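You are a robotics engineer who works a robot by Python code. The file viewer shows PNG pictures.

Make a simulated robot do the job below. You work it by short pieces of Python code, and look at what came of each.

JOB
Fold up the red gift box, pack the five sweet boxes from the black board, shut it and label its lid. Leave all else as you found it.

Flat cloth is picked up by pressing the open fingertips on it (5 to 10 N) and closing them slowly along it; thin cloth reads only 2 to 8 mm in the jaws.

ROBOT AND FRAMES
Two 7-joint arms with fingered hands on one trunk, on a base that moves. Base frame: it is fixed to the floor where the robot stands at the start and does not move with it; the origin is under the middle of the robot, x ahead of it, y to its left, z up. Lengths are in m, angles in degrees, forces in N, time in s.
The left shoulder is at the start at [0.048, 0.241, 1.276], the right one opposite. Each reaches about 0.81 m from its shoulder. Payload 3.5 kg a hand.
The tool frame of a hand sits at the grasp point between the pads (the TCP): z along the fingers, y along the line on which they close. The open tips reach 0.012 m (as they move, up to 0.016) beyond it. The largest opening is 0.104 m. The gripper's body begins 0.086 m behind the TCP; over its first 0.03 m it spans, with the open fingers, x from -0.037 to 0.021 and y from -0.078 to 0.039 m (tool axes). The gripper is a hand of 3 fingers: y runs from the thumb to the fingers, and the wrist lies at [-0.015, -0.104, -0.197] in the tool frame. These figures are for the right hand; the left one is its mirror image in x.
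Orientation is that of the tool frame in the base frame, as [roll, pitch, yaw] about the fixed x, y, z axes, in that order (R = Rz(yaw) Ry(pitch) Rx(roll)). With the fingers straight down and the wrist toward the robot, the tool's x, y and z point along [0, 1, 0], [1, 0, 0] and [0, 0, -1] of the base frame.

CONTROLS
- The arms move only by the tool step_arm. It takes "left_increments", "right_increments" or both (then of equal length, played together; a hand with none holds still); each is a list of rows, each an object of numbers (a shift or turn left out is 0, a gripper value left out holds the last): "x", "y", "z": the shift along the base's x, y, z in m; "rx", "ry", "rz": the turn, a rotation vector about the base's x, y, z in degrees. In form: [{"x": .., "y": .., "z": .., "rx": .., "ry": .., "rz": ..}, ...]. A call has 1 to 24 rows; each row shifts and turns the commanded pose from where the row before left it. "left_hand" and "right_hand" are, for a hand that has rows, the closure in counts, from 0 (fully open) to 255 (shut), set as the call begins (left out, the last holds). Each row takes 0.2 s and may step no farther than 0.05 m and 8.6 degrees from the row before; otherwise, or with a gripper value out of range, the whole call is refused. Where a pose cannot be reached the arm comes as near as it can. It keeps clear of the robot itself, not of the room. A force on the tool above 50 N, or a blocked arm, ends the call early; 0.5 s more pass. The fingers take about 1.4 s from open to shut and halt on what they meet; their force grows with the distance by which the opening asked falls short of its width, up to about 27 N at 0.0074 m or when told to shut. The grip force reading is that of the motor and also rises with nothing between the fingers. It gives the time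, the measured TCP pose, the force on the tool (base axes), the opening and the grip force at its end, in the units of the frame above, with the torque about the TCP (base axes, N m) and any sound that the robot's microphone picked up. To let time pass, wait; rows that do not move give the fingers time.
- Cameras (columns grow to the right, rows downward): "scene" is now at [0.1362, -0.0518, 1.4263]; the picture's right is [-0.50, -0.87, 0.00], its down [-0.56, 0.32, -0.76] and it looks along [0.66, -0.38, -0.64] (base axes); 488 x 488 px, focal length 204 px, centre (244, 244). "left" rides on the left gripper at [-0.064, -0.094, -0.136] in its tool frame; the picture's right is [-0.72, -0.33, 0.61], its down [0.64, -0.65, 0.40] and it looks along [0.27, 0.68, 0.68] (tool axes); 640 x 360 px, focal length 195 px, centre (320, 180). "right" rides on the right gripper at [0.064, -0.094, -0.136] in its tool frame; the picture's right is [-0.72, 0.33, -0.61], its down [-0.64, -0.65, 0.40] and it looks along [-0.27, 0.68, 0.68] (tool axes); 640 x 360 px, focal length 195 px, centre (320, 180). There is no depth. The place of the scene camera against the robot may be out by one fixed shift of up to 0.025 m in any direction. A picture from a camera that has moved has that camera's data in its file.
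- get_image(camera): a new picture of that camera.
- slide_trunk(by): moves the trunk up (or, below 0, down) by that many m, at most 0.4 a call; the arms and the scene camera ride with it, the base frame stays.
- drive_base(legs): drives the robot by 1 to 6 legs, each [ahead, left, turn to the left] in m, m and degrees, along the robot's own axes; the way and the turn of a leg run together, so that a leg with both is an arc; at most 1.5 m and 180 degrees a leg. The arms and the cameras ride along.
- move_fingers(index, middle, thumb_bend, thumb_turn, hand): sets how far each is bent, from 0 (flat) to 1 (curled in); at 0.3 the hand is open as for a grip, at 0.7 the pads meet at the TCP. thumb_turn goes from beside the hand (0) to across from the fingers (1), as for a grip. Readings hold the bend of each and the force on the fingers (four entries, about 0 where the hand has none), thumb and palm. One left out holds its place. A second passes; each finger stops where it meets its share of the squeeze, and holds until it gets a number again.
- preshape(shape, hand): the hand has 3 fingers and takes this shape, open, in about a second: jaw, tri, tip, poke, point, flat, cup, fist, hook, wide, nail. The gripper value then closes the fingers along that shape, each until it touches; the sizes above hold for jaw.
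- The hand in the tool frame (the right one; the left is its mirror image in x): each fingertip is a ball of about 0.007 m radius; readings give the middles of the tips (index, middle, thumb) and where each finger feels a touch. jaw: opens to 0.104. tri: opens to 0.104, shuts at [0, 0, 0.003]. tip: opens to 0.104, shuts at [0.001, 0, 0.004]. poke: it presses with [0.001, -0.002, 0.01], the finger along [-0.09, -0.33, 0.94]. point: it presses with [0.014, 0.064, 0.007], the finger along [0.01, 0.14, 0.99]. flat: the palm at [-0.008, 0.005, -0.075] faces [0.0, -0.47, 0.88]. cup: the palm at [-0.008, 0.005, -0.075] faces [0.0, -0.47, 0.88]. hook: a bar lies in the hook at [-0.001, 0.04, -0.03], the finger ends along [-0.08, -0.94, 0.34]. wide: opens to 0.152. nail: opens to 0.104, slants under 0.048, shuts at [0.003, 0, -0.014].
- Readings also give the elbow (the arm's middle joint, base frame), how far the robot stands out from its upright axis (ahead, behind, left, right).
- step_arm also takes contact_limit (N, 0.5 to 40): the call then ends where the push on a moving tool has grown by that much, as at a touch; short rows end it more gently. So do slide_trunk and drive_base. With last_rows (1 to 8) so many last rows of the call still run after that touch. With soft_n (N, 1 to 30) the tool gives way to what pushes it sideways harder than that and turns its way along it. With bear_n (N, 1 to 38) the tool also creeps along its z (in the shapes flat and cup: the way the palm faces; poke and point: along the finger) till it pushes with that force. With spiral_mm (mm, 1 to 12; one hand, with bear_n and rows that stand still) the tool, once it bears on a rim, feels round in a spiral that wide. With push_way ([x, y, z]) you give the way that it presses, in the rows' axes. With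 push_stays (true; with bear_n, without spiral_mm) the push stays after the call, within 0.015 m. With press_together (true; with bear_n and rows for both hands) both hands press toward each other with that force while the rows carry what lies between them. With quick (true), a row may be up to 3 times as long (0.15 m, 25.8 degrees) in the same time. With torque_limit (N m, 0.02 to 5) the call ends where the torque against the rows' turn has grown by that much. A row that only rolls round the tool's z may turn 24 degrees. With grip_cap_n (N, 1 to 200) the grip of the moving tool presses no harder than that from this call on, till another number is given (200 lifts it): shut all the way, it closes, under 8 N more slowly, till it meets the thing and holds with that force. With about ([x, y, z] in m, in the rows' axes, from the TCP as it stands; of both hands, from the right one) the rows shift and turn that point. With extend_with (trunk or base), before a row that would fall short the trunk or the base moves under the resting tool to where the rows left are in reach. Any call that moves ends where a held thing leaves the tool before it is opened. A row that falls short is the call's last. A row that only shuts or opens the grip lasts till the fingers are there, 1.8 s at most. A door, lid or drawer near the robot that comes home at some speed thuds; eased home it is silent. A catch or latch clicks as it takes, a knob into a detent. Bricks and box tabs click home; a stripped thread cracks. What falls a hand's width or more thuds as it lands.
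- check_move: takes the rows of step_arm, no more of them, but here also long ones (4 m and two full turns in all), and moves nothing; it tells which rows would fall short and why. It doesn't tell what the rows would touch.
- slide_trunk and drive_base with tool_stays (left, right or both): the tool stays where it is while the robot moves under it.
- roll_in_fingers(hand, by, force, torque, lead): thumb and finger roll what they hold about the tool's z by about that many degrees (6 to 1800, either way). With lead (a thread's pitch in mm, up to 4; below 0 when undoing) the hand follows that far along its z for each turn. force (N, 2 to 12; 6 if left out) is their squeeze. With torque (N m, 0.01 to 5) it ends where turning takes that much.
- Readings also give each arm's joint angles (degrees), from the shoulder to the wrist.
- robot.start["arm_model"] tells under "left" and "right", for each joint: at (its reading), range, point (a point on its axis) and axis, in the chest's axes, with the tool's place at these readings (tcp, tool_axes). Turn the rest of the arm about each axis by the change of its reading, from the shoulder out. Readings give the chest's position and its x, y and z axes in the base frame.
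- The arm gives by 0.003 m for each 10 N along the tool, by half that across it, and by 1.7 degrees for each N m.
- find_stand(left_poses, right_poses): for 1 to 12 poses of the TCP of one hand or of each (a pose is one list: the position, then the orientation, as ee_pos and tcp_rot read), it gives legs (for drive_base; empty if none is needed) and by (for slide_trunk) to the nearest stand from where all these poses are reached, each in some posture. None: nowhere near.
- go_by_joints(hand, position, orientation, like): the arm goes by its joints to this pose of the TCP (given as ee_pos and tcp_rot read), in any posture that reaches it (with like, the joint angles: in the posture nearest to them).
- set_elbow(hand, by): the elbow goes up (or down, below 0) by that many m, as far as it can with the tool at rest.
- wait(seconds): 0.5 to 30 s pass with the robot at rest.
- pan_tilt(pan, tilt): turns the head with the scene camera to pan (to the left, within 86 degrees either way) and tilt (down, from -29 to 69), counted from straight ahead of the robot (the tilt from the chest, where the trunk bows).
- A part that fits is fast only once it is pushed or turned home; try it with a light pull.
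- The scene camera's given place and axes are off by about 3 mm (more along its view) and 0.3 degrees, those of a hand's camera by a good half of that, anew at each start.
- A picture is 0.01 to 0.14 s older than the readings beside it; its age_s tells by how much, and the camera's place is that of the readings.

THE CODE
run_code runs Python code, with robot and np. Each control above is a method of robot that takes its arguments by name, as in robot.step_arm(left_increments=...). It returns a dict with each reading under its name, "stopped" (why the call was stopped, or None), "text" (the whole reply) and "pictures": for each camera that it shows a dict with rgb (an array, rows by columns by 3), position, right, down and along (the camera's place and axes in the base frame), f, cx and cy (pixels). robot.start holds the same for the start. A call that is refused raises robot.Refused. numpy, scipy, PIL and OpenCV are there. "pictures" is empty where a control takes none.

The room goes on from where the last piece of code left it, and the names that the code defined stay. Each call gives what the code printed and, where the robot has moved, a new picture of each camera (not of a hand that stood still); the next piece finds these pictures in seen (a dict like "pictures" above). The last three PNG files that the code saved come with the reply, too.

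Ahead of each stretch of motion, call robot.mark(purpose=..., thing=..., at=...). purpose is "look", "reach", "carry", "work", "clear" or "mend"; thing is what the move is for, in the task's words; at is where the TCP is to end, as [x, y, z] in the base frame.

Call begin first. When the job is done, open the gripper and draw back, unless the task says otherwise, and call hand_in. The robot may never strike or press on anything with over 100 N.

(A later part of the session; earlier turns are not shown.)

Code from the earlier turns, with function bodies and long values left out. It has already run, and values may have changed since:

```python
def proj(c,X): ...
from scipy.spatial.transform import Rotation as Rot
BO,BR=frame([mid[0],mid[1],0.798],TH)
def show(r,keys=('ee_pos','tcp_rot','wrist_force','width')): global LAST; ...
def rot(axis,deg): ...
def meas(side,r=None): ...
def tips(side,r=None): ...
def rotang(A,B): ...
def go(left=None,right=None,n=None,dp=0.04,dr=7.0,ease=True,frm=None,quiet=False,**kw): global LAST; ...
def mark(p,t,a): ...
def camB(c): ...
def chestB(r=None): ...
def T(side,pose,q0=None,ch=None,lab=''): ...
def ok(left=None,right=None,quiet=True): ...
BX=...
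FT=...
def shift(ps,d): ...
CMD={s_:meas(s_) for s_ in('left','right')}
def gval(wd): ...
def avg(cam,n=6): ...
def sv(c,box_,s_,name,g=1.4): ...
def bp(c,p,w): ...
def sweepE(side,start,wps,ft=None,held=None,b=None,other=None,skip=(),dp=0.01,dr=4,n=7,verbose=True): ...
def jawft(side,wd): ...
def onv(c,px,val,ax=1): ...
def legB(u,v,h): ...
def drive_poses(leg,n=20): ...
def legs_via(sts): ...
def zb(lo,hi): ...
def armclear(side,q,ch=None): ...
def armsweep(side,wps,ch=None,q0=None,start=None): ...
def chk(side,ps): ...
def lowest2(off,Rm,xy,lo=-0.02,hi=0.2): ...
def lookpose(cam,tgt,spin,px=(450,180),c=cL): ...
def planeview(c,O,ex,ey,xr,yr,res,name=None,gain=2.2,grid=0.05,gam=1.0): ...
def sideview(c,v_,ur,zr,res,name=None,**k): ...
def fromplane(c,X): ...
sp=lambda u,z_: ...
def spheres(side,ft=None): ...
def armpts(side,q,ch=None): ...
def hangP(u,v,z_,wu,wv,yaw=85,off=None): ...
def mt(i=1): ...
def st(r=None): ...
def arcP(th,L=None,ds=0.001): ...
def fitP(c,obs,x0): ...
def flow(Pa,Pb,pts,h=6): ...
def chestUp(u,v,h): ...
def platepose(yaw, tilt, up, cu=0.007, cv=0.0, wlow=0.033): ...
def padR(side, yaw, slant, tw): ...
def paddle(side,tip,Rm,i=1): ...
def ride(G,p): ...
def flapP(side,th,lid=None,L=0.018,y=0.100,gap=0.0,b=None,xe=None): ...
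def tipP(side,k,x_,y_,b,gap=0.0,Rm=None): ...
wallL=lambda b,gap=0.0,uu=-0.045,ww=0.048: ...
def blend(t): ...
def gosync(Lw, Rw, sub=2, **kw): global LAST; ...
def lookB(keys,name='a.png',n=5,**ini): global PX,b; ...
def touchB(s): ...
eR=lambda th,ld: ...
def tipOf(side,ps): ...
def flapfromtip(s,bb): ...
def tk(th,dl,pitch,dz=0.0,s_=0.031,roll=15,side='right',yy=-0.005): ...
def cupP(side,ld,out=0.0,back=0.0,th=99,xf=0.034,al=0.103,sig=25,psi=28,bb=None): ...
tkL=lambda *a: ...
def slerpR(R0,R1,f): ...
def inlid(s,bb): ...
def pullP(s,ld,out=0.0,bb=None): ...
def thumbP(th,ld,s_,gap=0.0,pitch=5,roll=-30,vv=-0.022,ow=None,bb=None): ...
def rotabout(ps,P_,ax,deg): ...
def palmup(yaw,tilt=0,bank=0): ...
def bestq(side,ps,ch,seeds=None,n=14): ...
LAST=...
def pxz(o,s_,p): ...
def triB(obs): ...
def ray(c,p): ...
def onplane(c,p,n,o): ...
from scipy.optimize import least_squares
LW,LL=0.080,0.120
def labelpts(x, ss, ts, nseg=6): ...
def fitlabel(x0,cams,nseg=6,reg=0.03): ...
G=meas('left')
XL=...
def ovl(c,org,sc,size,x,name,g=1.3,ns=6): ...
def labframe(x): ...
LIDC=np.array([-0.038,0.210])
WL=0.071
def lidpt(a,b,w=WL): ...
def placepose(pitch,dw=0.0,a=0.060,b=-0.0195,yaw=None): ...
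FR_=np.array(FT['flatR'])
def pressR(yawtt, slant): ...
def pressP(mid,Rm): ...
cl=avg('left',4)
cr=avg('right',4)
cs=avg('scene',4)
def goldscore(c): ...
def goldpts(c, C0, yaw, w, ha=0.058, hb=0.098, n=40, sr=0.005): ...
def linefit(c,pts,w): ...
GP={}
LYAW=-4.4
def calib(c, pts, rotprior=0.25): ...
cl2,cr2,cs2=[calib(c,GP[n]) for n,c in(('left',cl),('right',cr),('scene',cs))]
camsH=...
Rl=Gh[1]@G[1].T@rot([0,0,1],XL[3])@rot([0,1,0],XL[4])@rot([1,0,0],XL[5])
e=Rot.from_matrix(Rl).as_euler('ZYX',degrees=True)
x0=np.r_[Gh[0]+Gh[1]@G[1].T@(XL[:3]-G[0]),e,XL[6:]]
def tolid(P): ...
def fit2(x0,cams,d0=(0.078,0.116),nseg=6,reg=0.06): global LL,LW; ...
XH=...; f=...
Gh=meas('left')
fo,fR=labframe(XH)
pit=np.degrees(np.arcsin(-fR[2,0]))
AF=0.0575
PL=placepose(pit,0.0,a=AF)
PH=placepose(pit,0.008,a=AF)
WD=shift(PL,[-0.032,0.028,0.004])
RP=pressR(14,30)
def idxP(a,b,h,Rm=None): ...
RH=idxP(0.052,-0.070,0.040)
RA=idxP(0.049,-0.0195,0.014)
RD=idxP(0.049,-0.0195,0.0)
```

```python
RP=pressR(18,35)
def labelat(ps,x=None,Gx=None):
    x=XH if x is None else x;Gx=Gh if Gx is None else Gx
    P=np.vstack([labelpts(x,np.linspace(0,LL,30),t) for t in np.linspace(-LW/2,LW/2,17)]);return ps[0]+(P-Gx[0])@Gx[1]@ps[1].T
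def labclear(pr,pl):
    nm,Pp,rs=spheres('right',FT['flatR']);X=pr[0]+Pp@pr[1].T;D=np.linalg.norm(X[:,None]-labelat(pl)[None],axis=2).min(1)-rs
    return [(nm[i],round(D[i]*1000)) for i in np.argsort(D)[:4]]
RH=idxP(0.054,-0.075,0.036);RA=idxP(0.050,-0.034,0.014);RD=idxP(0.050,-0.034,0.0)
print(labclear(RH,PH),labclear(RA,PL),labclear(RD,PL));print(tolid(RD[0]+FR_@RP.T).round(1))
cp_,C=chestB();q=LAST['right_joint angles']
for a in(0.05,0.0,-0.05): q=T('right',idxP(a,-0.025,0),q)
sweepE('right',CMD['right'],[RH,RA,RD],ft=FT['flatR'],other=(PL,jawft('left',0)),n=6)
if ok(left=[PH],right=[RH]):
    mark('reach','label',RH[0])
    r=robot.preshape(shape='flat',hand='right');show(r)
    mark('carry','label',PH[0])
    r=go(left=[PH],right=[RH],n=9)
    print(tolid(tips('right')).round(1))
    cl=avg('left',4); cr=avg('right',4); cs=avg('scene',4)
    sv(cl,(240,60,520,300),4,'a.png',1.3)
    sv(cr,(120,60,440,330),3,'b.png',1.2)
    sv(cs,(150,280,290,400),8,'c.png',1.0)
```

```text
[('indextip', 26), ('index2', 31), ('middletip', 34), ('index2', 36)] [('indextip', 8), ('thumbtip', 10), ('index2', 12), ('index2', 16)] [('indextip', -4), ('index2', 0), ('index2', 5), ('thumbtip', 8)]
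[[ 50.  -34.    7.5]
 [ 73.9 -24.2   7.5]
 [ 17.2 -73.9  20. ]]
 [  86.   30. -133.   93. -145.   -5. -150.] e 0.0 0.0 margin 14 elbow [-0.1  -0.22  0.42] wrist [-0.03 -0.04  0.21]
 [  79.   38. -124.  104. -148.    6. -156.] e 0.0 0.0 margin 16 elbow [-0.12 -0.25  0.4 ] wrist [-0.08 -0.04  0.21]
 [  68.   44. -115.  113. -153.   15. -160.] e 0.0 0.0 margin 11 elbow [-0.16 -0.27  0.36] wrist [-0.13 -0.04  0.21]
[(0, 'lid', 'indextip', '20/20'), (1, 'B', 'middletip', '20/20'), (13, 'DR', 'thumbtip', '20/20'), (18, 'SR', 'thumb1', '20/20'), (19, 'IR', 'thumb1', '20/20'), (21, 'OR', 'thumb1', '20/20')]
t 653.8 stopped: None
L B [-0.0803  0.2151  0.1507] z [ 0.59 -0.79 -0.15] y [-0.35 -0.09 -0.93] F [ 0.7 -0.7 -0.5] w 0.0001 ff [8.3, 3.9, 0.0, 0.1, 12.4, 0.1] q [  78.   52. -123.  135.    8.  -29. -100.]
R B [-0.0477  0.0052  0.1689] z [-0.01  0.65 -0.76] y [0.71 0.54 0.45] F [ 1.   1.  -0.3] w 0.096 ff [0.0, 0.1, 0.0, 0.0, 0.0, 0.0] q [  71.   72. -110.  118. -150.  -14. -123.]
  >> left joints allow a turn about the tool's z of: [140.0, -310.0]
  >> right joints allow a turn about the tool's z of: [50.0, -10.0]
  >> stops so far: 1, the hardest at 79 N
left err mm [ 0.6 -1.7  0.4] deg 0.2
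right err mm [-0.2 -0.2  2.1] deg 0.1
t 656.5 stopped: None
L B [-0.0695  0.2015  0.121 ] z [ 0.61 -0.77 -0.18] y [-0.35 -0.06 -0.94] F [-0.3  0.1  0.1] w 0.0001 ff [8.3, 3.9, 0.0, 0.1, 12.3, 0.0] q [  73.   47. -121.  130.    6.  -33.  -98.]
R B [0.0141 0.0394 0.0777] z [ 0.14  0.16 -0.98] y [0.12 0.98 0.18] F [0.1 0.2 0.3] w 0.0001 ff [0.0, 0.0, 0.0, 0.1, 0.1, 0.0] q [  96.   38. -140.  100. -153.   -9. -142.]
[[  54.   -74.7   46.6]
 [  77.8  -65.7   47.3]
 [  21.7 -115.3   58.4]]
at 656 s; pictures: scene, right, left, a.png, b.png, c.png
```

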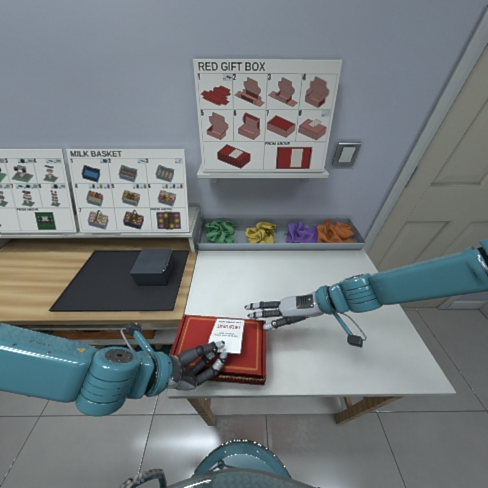

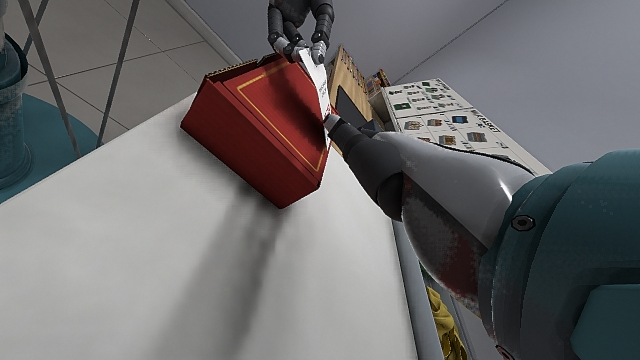

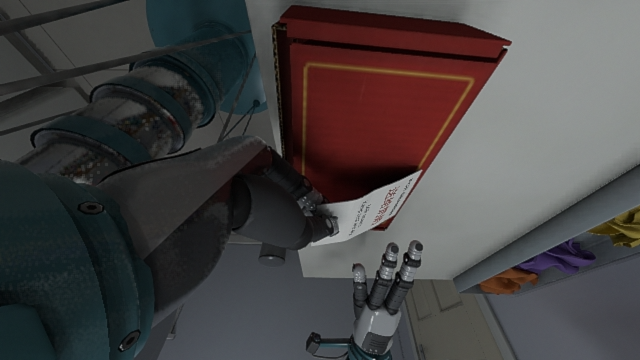

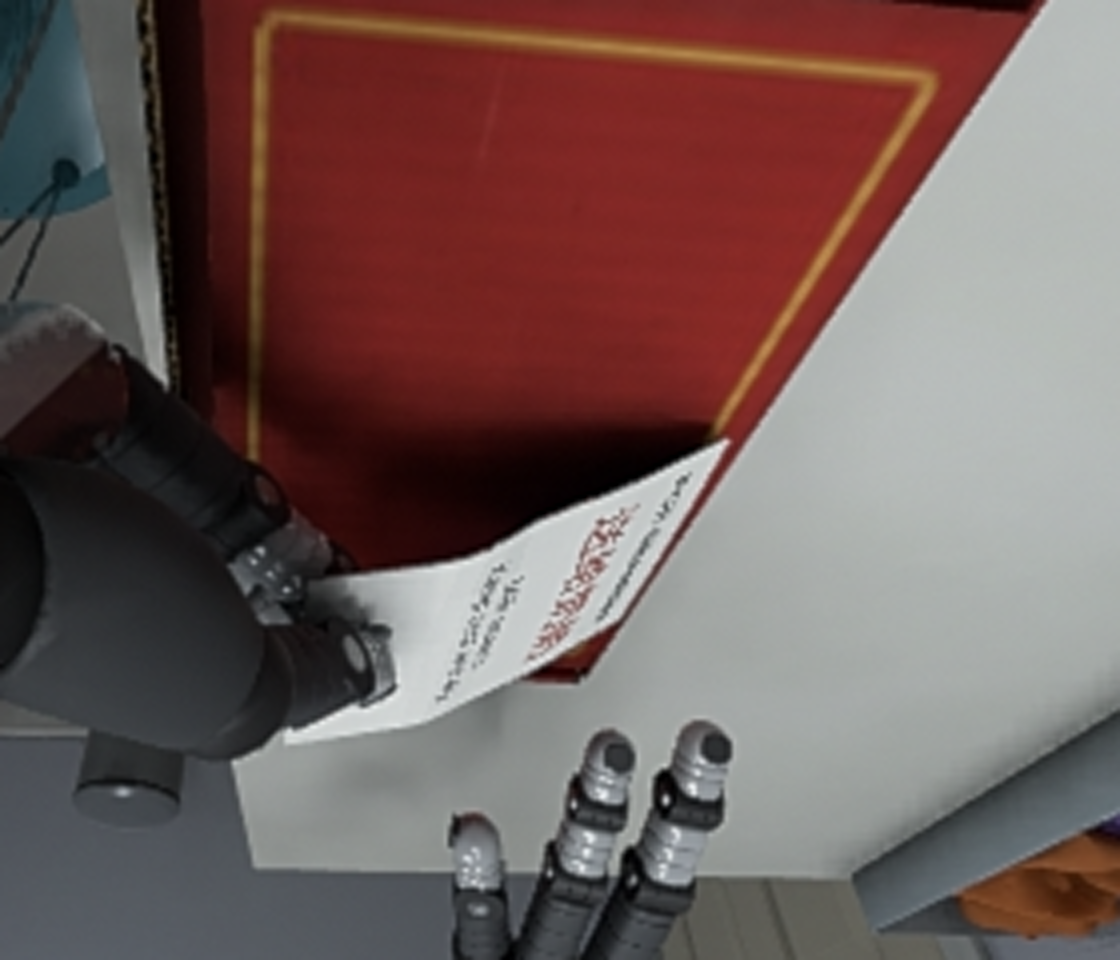

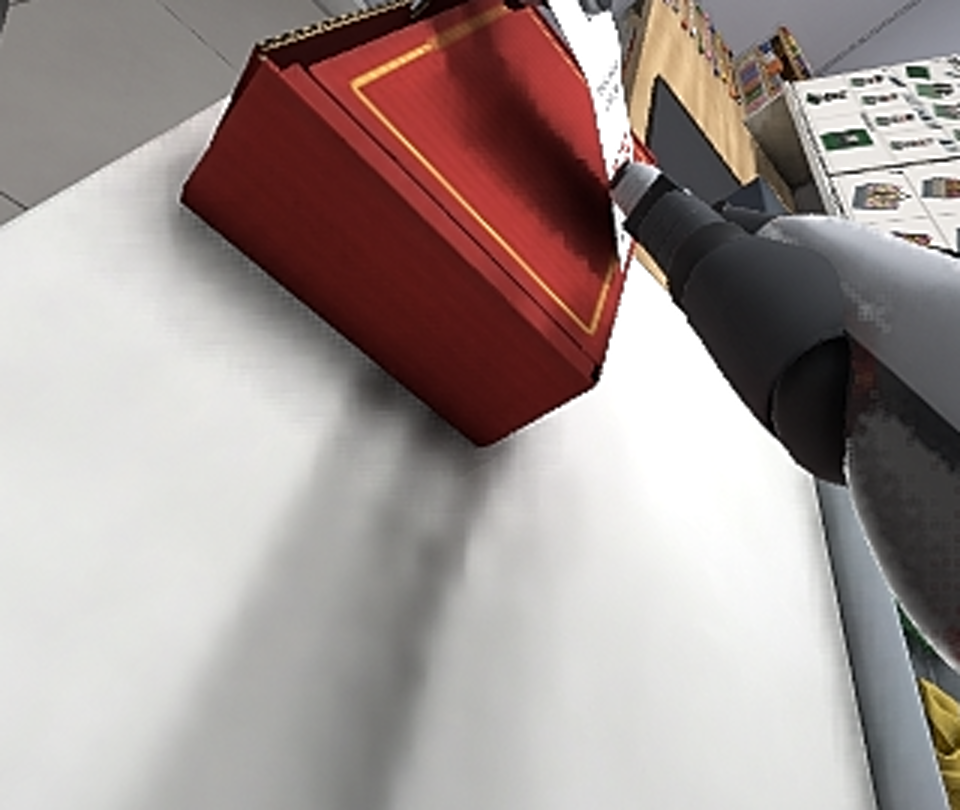

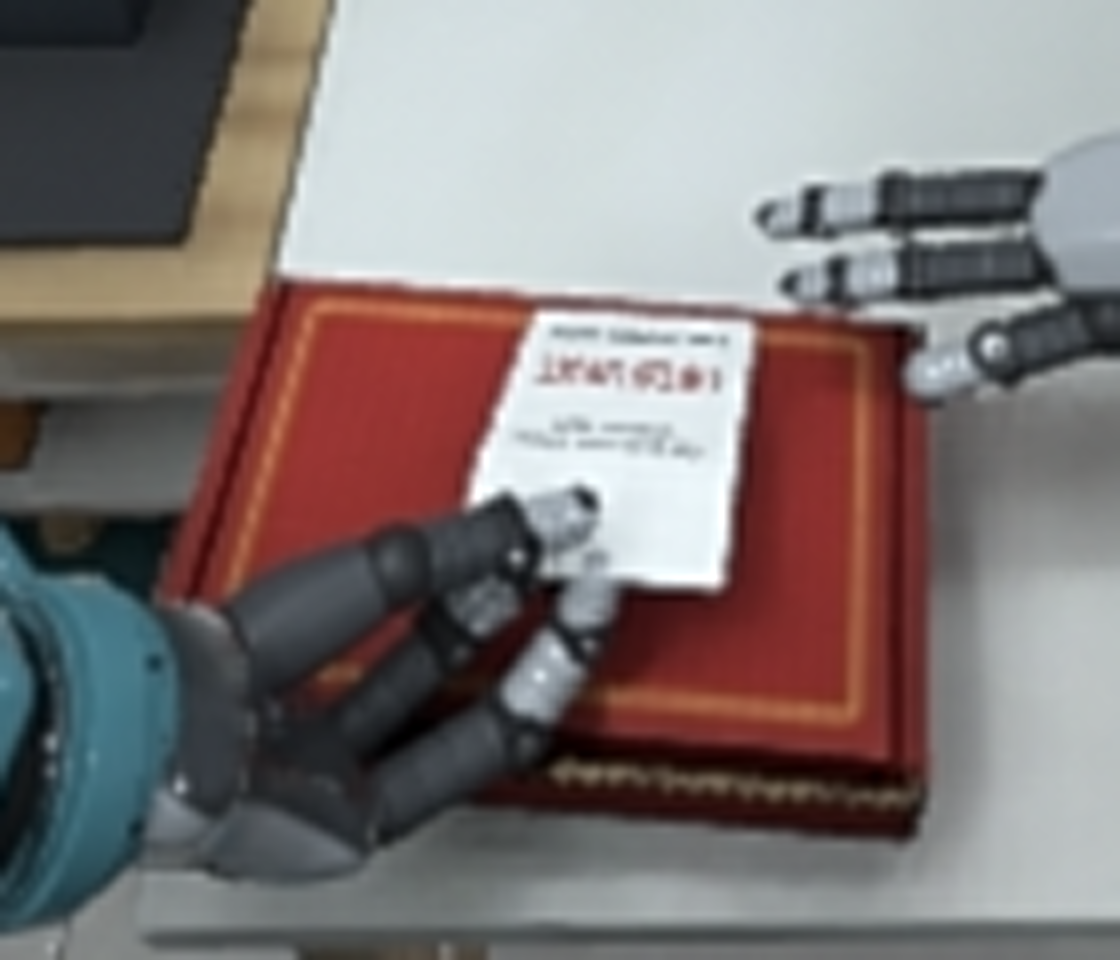

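```python
def cal3():
    out=[]
    for c,C0 in((cl,LIDC),(cr,LIDC),(cs,LIDC+[0.002,0.003])):
        out.append(calib(c,goldpts(c,C0,LYAW,WL,sr=0.007)))
    return out
cl2,cr2,cs2=cal3()
oL=lambda p:(cl2,pxz((240,60),4,p));oS=lambda p:(cs2,pxz((150,280),8,p));oR=lambda p:(cr2,pxz((120,60),3,p))
for nm,obs in(('B',[oL((728,438)),oS((538,309))]),('C',[oL((612,628)),oS((757,321))]),('C3',[oL((612,628)),oS((757,321)),oR((620,268))]),('D',[oL((285,743)),oS((722,589))])):
    X,e=triB(obs);print(nm,tolid(X).round(1),e)
Gn=meas('left');P=Gn[0]+(np.array([labelpts(XH,LL,LW/2)[0],labelpts(XH,LL,-LW/2)[0],labelpts(XH,0,-LW/2)[0]])-Gh[0])@Gh[1]@Gn[1].T;print(tolid(P).round(1))
```

```text
calib [-3.33  0.29 -2.51 -0.02 -0.05 -0.16] rms 0.16
calib [-0.07  0.64  0.96 -0.11 -0.24 -0.  ] rms 0.2
calib [ 1.94 -1.75 -2.74 -0.16  0.22 -0.19] rms 0.39
B [[58.5 17.   6.1]] [0.0008, 0.0008]
C [[ 56.4 -60.5  11.9]] [0.0011, 0.0011]
C3 [[ 55.9 -60.5  11.3]] [0.0005, 0.0018, 0.0014]
D [[-44.8 -57.7  55.4]] [0.0004, 0.0004]
[[ 58.4  17.5   8.5]
 [ 58.1 -60.4   8.5]
 [-41.7 -60.1  57.1]]
at 656 s; pictures: none, as the robot has not moved
```

```python
Gc=CMD['left'];FE=lidpt(0.0574,-0.0216,WL+0.0087)
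ps=rotabout(Gc,FE,[0,0,1],0.9);ps=rotabout(ps,FE,rot([0,0,1],LYAW)[:,0],1.3)
PL=shift(ps,lidpt(0.0578,-0.0198,WL-0.0003)-FE)
sweepE('left',Gc,[PL],ft=jawft('left',0),n=3)
RA=idxP(0.051,-0.034,0.014);RD=idxP(0.051,-0.034,-0.012)
mark('carry','label',PL[0])
r=go(left=[PL],right=[RA],n=6)
if not r['stopped']:
    mark('work','label',idxP(0.051,-0.034,0)[0])
    r=go(right=[RD],n=8,ease=False,contact_limit=6)
print(tolid(tips('right')).round(1),[None if t is None else tolid(t).round(1) for t in touchB('right')])
cl=avg('left',4); cr=avg('right',4); cs=avg('scene',4)
sv(cl,(240,60,520,300),4,'a.png',1.3)
sv(cr,(160,0,440,260),4,'b.png',1.2)
sv(cs,(150,280,290,400),8,'c.png',1.0)
```

```text
[(8, 'F', 'index0', '2/2'), (18, 'T', 'index1', '2/2'), (18, 'lid', 'index1', '2/2')]
  >> left joints allow a turn about the tool's z of: [130.0, -310.0]
  >> right joints allow a turn about the tool's z of: [40.0, -20.0]
  >> stops so far: 1, the hardest at 79 N
left err mm [-1.2 -0.7  1. ] deg 0.3
right err mm [0.4 0.9 1. ] deg 0.1
t 658.0 stopped: None
L B [-0.0711  0.202   0.1129] z [ 0.62 -0.76 -0.19] y [-0.34 -0.05 -0.94] F [-0.1  0.1  0.1] w 0.0001 ff [8.2, 3.8, 0.0, 0.0, 12.1, 0.0] q [  72.   46. -120.  129.    5.  -35.  -97.]
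R B [0.0148 0.0816 0.0546] z [ 0.14  0.16 -0.98] y [0.12 0.98 0.18] F [ 0.1 -1.1  0. ] w 0.0001 ff [0.0, 0.0, 0.0, 0.0, 0.0, 0.0] q [  89.   32. -134.   96. -152.   -4. -143.]
  >> right joints allow a turn about the tool's z of: [40.0, -20.0]
  >> stops so far: 1, the hardest at 79 N
right err mm [-0.6  2.5  1.9] deg 1.2
t 660.2 stopped: None
L B [-0.0708  0.202   0.1129] z [ 0.63 -0.76 -0.19] y [-0.35 -0.05 -0.94] F [ 1.1 -0.6 -1.1] w 0.0001 ff [8.3, 3.4, 0.0, 0.0, 11.2, 0.1] q [  72.   46. -120.  129.    5.  -35.  -97.]
R B [0.0138 0.0832 0.0295] z [ 0.14  0.18 -0.97] y [0.12 0.97 0.2 ] F [ 0.1 -0.4  6. ] w 0.0001 ff [4.0, 1.5, 0.1, 0.0, 0.0, 0.0] q [  84.   32. -131.   91. -153.   -7. -145.]
[[ 49.2 -29.    5.4]
 [ 75.4 -22.6   1.4]
 [ 17.4 -74.3  11.7]] [array([[ 49.5, -30.5,   0.5]]), array([[ 69.7, -21.7,  -3.3]]), None]
at 660 s; pictures: scene, right, left, a.png, b.png, c.png
```

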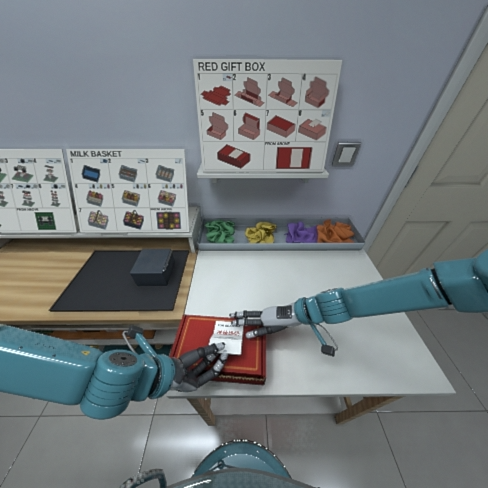

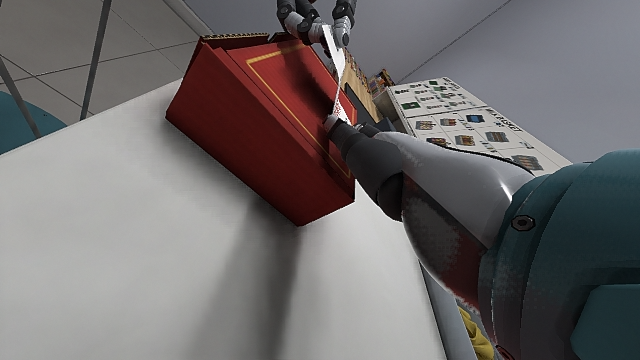

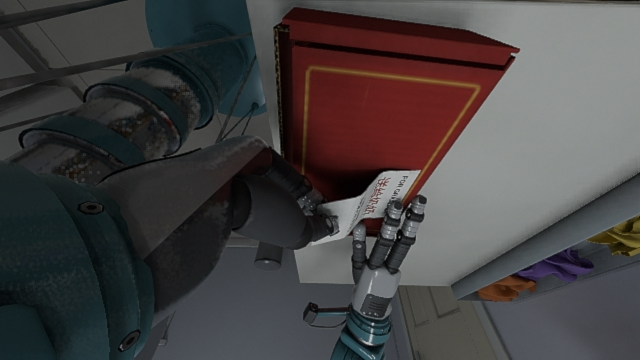

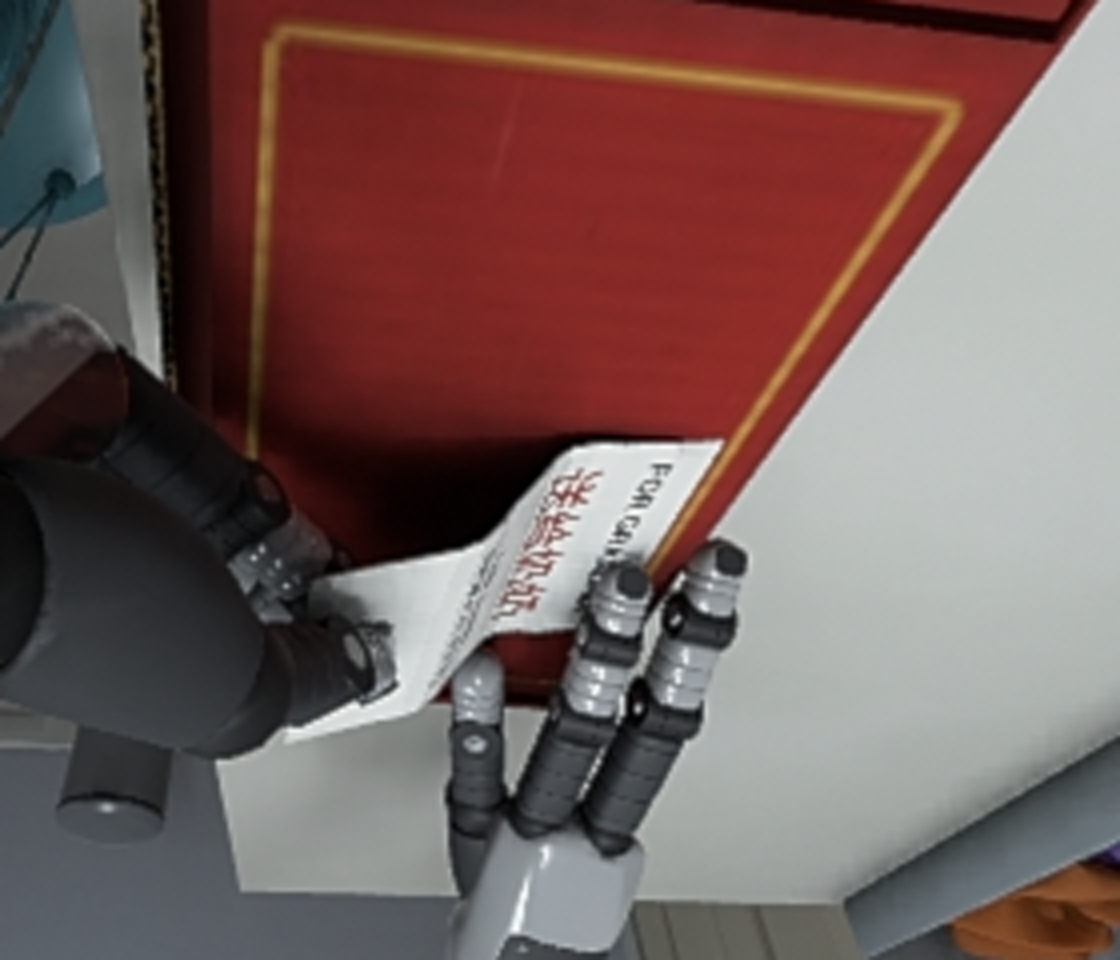

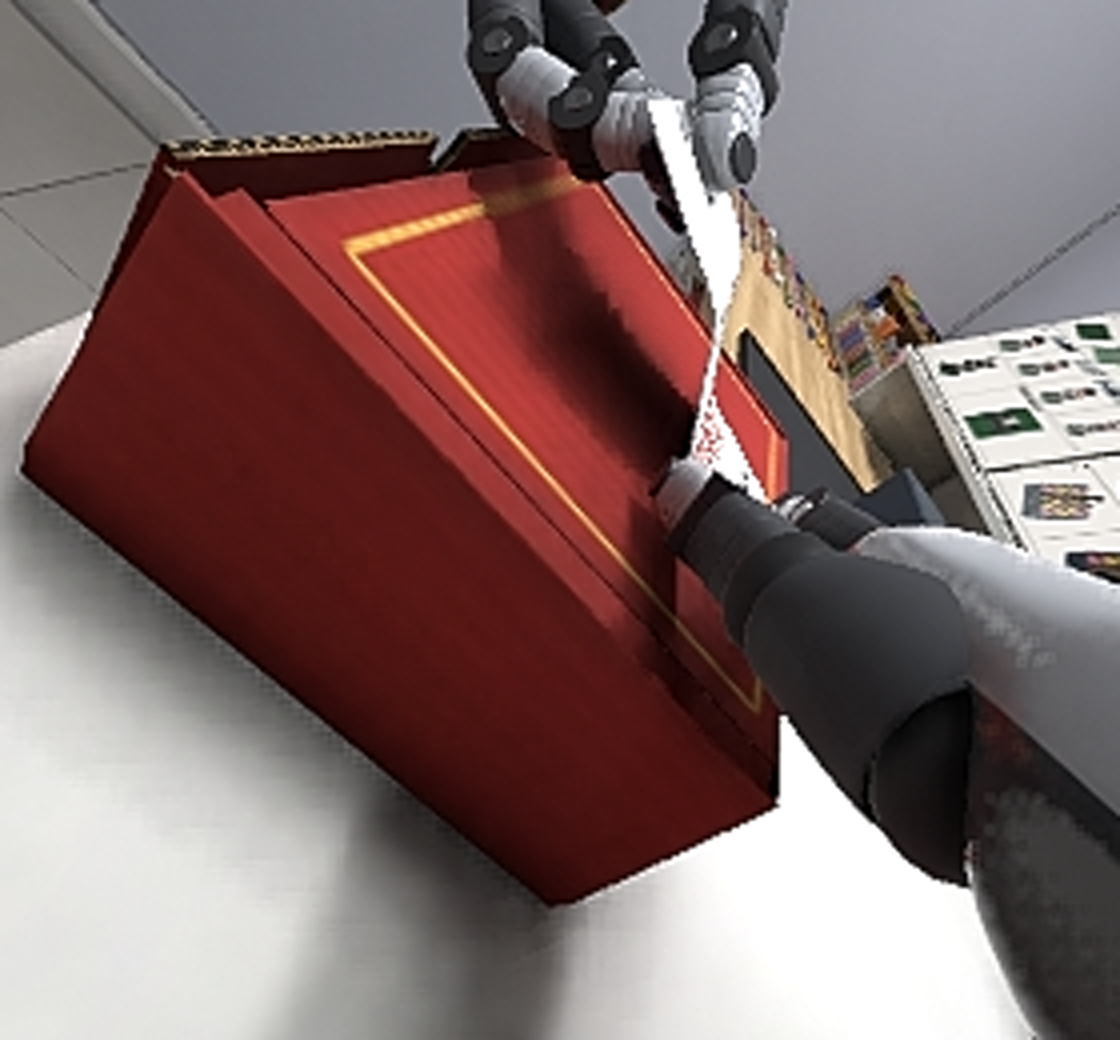

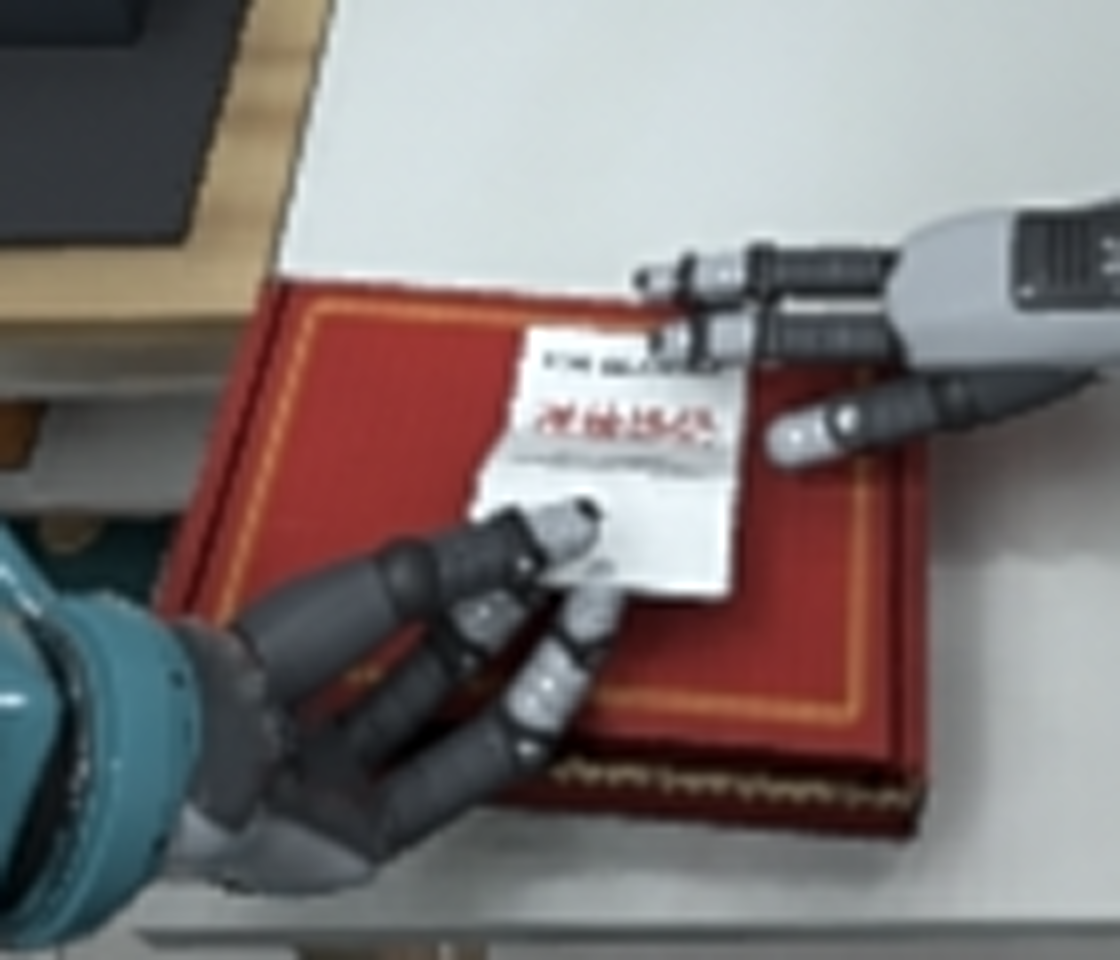

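```python
Gc=CMD['left']
W0=shift(Gc,[0,0,0.001]);WD=shift(Gc,[-0.030,0.030,0.004]);WE=(np.array([-0.085,0.29,0.135]),rot([0,0,1],6)@Gc[1]);WF=(np.array([-0.02,0.37,0.165]),rot([0,0,1],14)@Gc[1])
q=None
for p in(WD,WE,WF): q=T('left',p,q)
sweepE('left',Gc,[W0,WD,WE,WF],ft=jawft('left',0.012),n=4)
if ok(left=[W0,WD,WE,WF]):
    mark('clear','label',WD[0])
    Rc=CMD['right']
    r=gosync([W0,shift(Gc,[-0.008,0.008,0.002]),shift(Gc,[-0.019,0.019,0.003]),WD],[shift(Rc,[0,0,-0.001*k]) for k in(1,2,3,3)],sub=2,left_hand=gval(0.012))
    print(tolid(tips('left')).round(1),touchB('left'))
    cl=avg('left',4); cr=avg('right',4); cs=avg('scene',4)
    sv(cl,(240,60,520,300),4,'a.png',1.3)
    sv(cr,(160,0,440,260),4,'b.png',1.2)
    sv(cs,(150,280,290,400),8,'c.png',1.0)
```

```text
[  56.   57. -107.  135.   11.  -36. -114.] e 0.0 0.0 margin 9 elbow [-0.22  0.64  0.35] wrist [-0.19  0.39  0.25]
 [  52.   69.  -99.  138.   16.  -32. -119.] e 0.0 0.0 margin 6 elbow [-0.27  0.67  0.38] wrist [-0.19  0.43  0.27]
 [  62.   79.  -96.  132.   42.  -24. -135.] e 0.0 0.0 margin 12 elbow [-0.3   0.69  0.43] wrist [-0.14  0.5   0.3 ]
[(7, 'F', 'index0', '1/23'), (13, 'T', 'index1', '1/23'), (13, 'lid', 'index1', '1/23'), (32, 'DL', 'index0', '1/23')]
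  >> left joints allow a turn about the tool's z of: [130.0, -320.0]
  >> right joints allow a turn about the tool's z of: [40.0, -30.0]
  >> stops so far: 1, the hardest at 79 N
t 663.1 stopped: None
L B [-0.1004  0.2332  0.1171] z [ 0.63 -0.76 -0.19] y [-0.34 -0.05 -0.94] F [-0.1 -0.4  0.7] w 0.0114 ff [0.0, 0.0, 0.1, 0.0, 0.0, 0.0] q [  70.   54. -122.  135.    0.  -34.  -99.]
R B [0.013  0.086  0.0313] z [ 0.14  0.2  -0.97] y [0.11 0.97 0.21] F [-1.9  0.2  9.4] w 0.0001 ff [9.3, 0.8, 0.0, 0.0, 0.1, 0.0] q [  83.   32. -130.   91. -154.   -8. -145.]
[[-61.5  19.2  31.3]
 [-72.6   6.4  35.9]
 [-57.4  16.6  59.2]] []
at 663 s; pictures: scene, left, a.png, b.png, c.png
```

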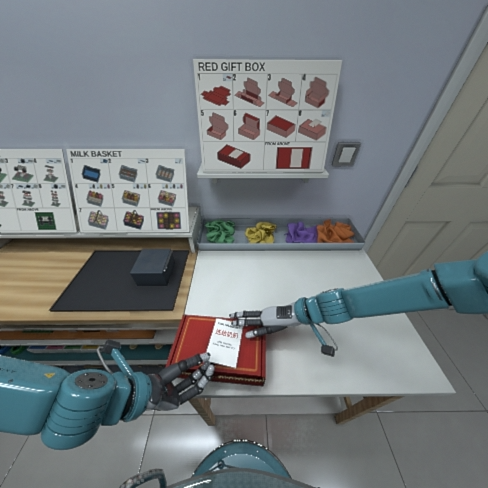

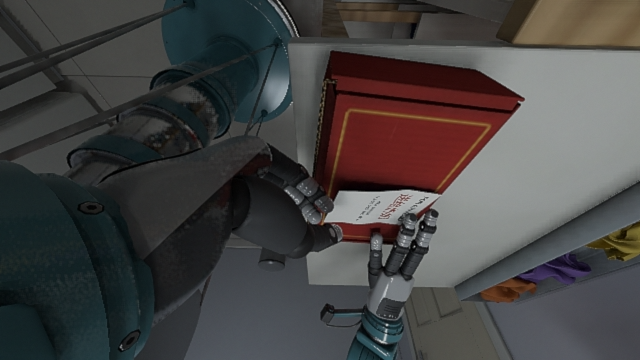

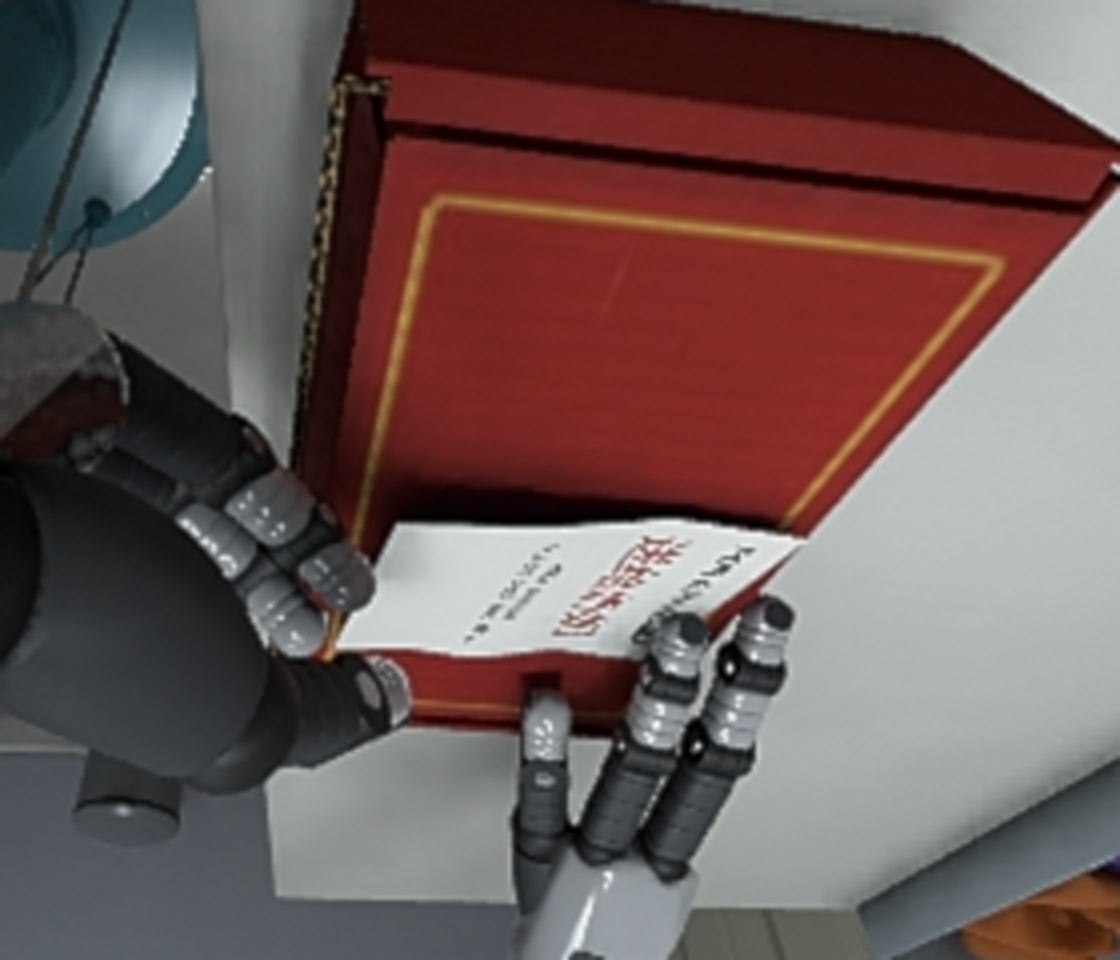

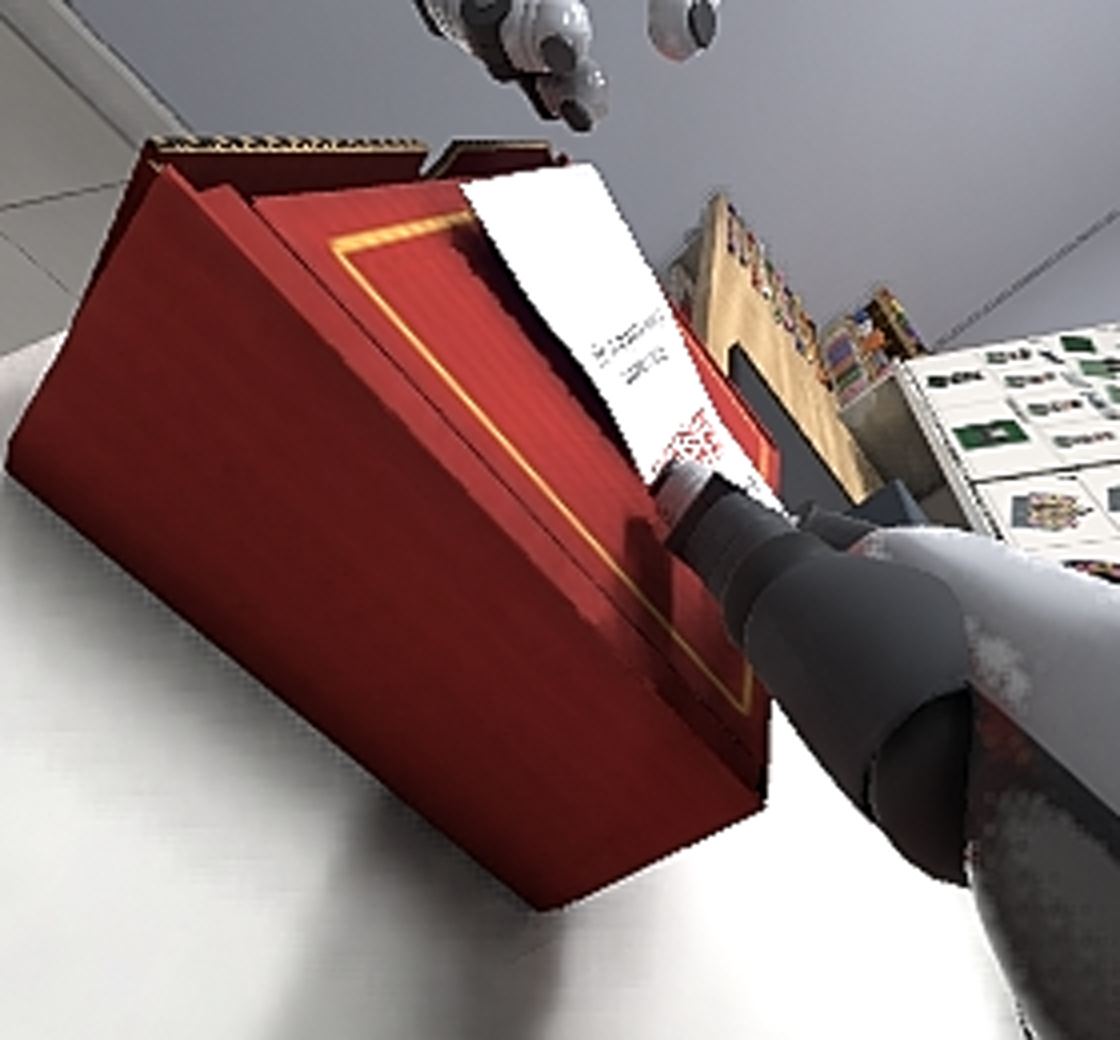

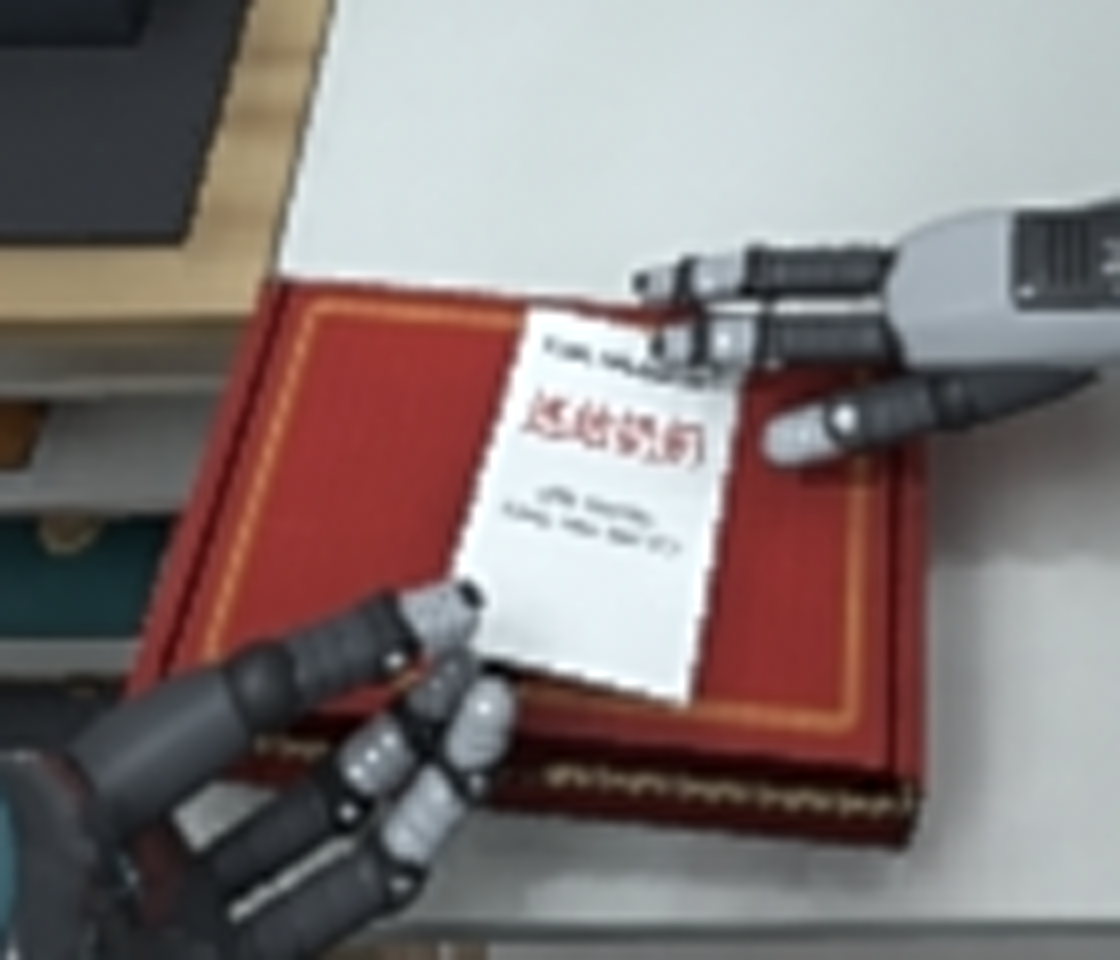

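```python
for nm,c,C0,w in(('left',cl,LIDC,0.072),('right',cr,LIDC,0.070),('scene',cs,LIDC+[0.002,0.003],0.0755)):
    print(nm,linefit(c,goldpts(c,C0,LYAW,WL,sr=0.007),w))
cl2,cr2,cs2=cal3()
oR=lambda p:(cr2,pxz((160,0),4,p))
for nm,obs in(('A',[oL((397,521)),oR((591,165))]),('B',[oL((808,539)),oS((528,305))]),('D',[oL((335,648)),oS((688,707)),oR((462,185))]),('D',[oS((688,707)),oR((462,185))])):
    X,e=triB(obs);print(nm,tolid(X).round(1),e)
camsN=[(cl2,(240,60),4,[((0,1),(397,521)),((1,1),(808,539))],[(470,524),(545,526),(610,520),(680,518),(740,528)],[(400,649),(480,656),(550,650),(610,655)],1.0),
       (cr2,(160,0),4,[((0,-1),(462,185)),((0,1),(591,165))],[(630,232),(670,300),(705,375),(750,465)],[(510,265),(570,347),(610,410),(645,480)],1.0),
       (cs2,(150,280),8,[((1,1),(528,305)),((0,-1),(688,707))],[(500,410),(470,510),(452,560)],[(700,620),(720,510),(740,400)],1.0)]
x0=np.r_[lidpt(-0.055,-0.008,WL+0.008),-11,0,0,0,0]
XN,f=fit2(x0,camsN,nseg=3,reg=0.01);print(XN.round(4),LW,LL,np.sqrt((f**2).mean()).round(2))
for t in(LW/2,0,-LW/2): print(tolid(labelpts(XN,np.arange(4)*LL/3,t)).round(1).tolist())
print(tolid(tips('right')).round(1),[None if t is None else tolid(t).round(1) for t in touchB('right')])
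ovl(cl2,(310,160),7,(150,100),XN,'a.png',ns=3);ovl(cr2,(250,20),8,(130,130),XN,'b.png',1.0,ns=3);ovl(cs2,(180,300),12,(80,80),XN,'c.png',1.0,ns=3)
```

```text
left {0: (16, np.float64(60.6), np.float64(-0.98), np.float64(0.03)), 1: (16, np.float64(-55.2), np.float64(-0.77), np.float64(0.05)), 2: (40, np.float64(97.9), np.float64(-0.39), np.float64(0.33)), 3: (4, np.float64(-96.4), np.float64(-2.47), np.float64(0.18))}
right {0: (7, np.float64(54.8), np.float64(-1.71), np.float64(0.15)), 1: (12, np.float64(-58.2), np.float64(-0.38), np.float64(0.05)), 2: None, 3: (39, np.float64(-99.5), np.float64(-1.39), np.float64(0.18))}
scene {0: (8, np.float64(56.2), np.float64(-0.47), np.float64(0.07)), 1: (9, np.float64(-60.6), np.float64(-0.08), np.float64(0.11)), 2: None, 3: (18, np.float64(-93.2), np.float64(-0.25), np.float64(0.12))}
calib [-3.84  0.72 -1.23 -0.33  0.14  0.35] rms 0.54
calib [ 0.99 -0.04  1.52 -0.02 -0.48  0.28] rms 0.37
calib [ 3.42 -3.45 -3.68 -0.31  0.11  0.36] rms 0.3
A [[-52.6  26.9  19.8]] [0.0004, 0.0004]
B [[59.6 20.   8.3]] [0.0006, 0.0006]
D [[-59.5 -49.7   9.1]] [0.0004, 0.001, 0.0008]
D [[-59.6 -49.8   9.3]] [0.0008, 0.0008]
[-0.0944  0.2031  0.0855 -8.2153  4.5856  6.7873  6.3031 -8.7577] 0.07850796868514355 0.11327168927927715 0.63
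Traceback (most recent call last):
  File "code345", line 13, in <module>
    for t in(LW/2,0,-LW/2): print(tolid(labelpts(XN,np.arange(4)*LL/3,t)).round(1).tolist())
                                        ~~~~~~~~^^^^^^^^^^^^^^^^^^^^^^^^
  File "code332", line 10, in labelpts
    return np.array(x[:3])+np.c_[np.interp(ss,sk,kn[:,0]),ts,np.interp(ss,sk,kn[:,1])]@R0.T
                                 ~~~~~~~~~^^^^^^^^^^^^^^^
ValueError: fp and xp are not of the same length.
at 663 s; pictures: none, as the robot has not moved
```

```python
for t in(LW/2,0,-LW/2): print(tolid(labelpts(XN,np.arange(4)*LL/3,t,3)).round(1).tolist())
print(tolid(tips('right')).round(1),[None if t is None else tolid(t).round(1) for t in touchB('right')])
ovl(cl2,(310,160),7,(150,100),XN,'a.png',ns=3);ovl(cr2,(250,20),8,(130,130),XN,'b.png',1.0,ns=3);ovl(cs2,(180,300),12,(80,80),XN,'c.png',1.0,ns=3)
```

```text
[[-52.8, 27.7, 19.2], [-15.2, 25.2, 16.1], [21.8, 23.2, 9.0], [59.4, 20.5, 7.6]]
[[-55.8, -11.2, 14.5], [-18.2, -13.7, 11.5], [18.8, -15.7, 4.4], [56.5, -18.4, 3.0]]
[[-58.7, -50.1, 9.9], [-21.2, -52.6, 6.9], [15.9, -54.6, -0.2], [53.5, -57.3, -1.6]]
[[ 49.5 -29.7   3.7]
 [ 73.3 -21.4   2.9]
 [ 16.3 -72.6  14.3]] [array([[ 49.6, -29.7,   0. ]]), array([[ 68.7, -20.9,  -2.1]]), None]
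at 663 s; pictures: a.png, b.png, c.png
```

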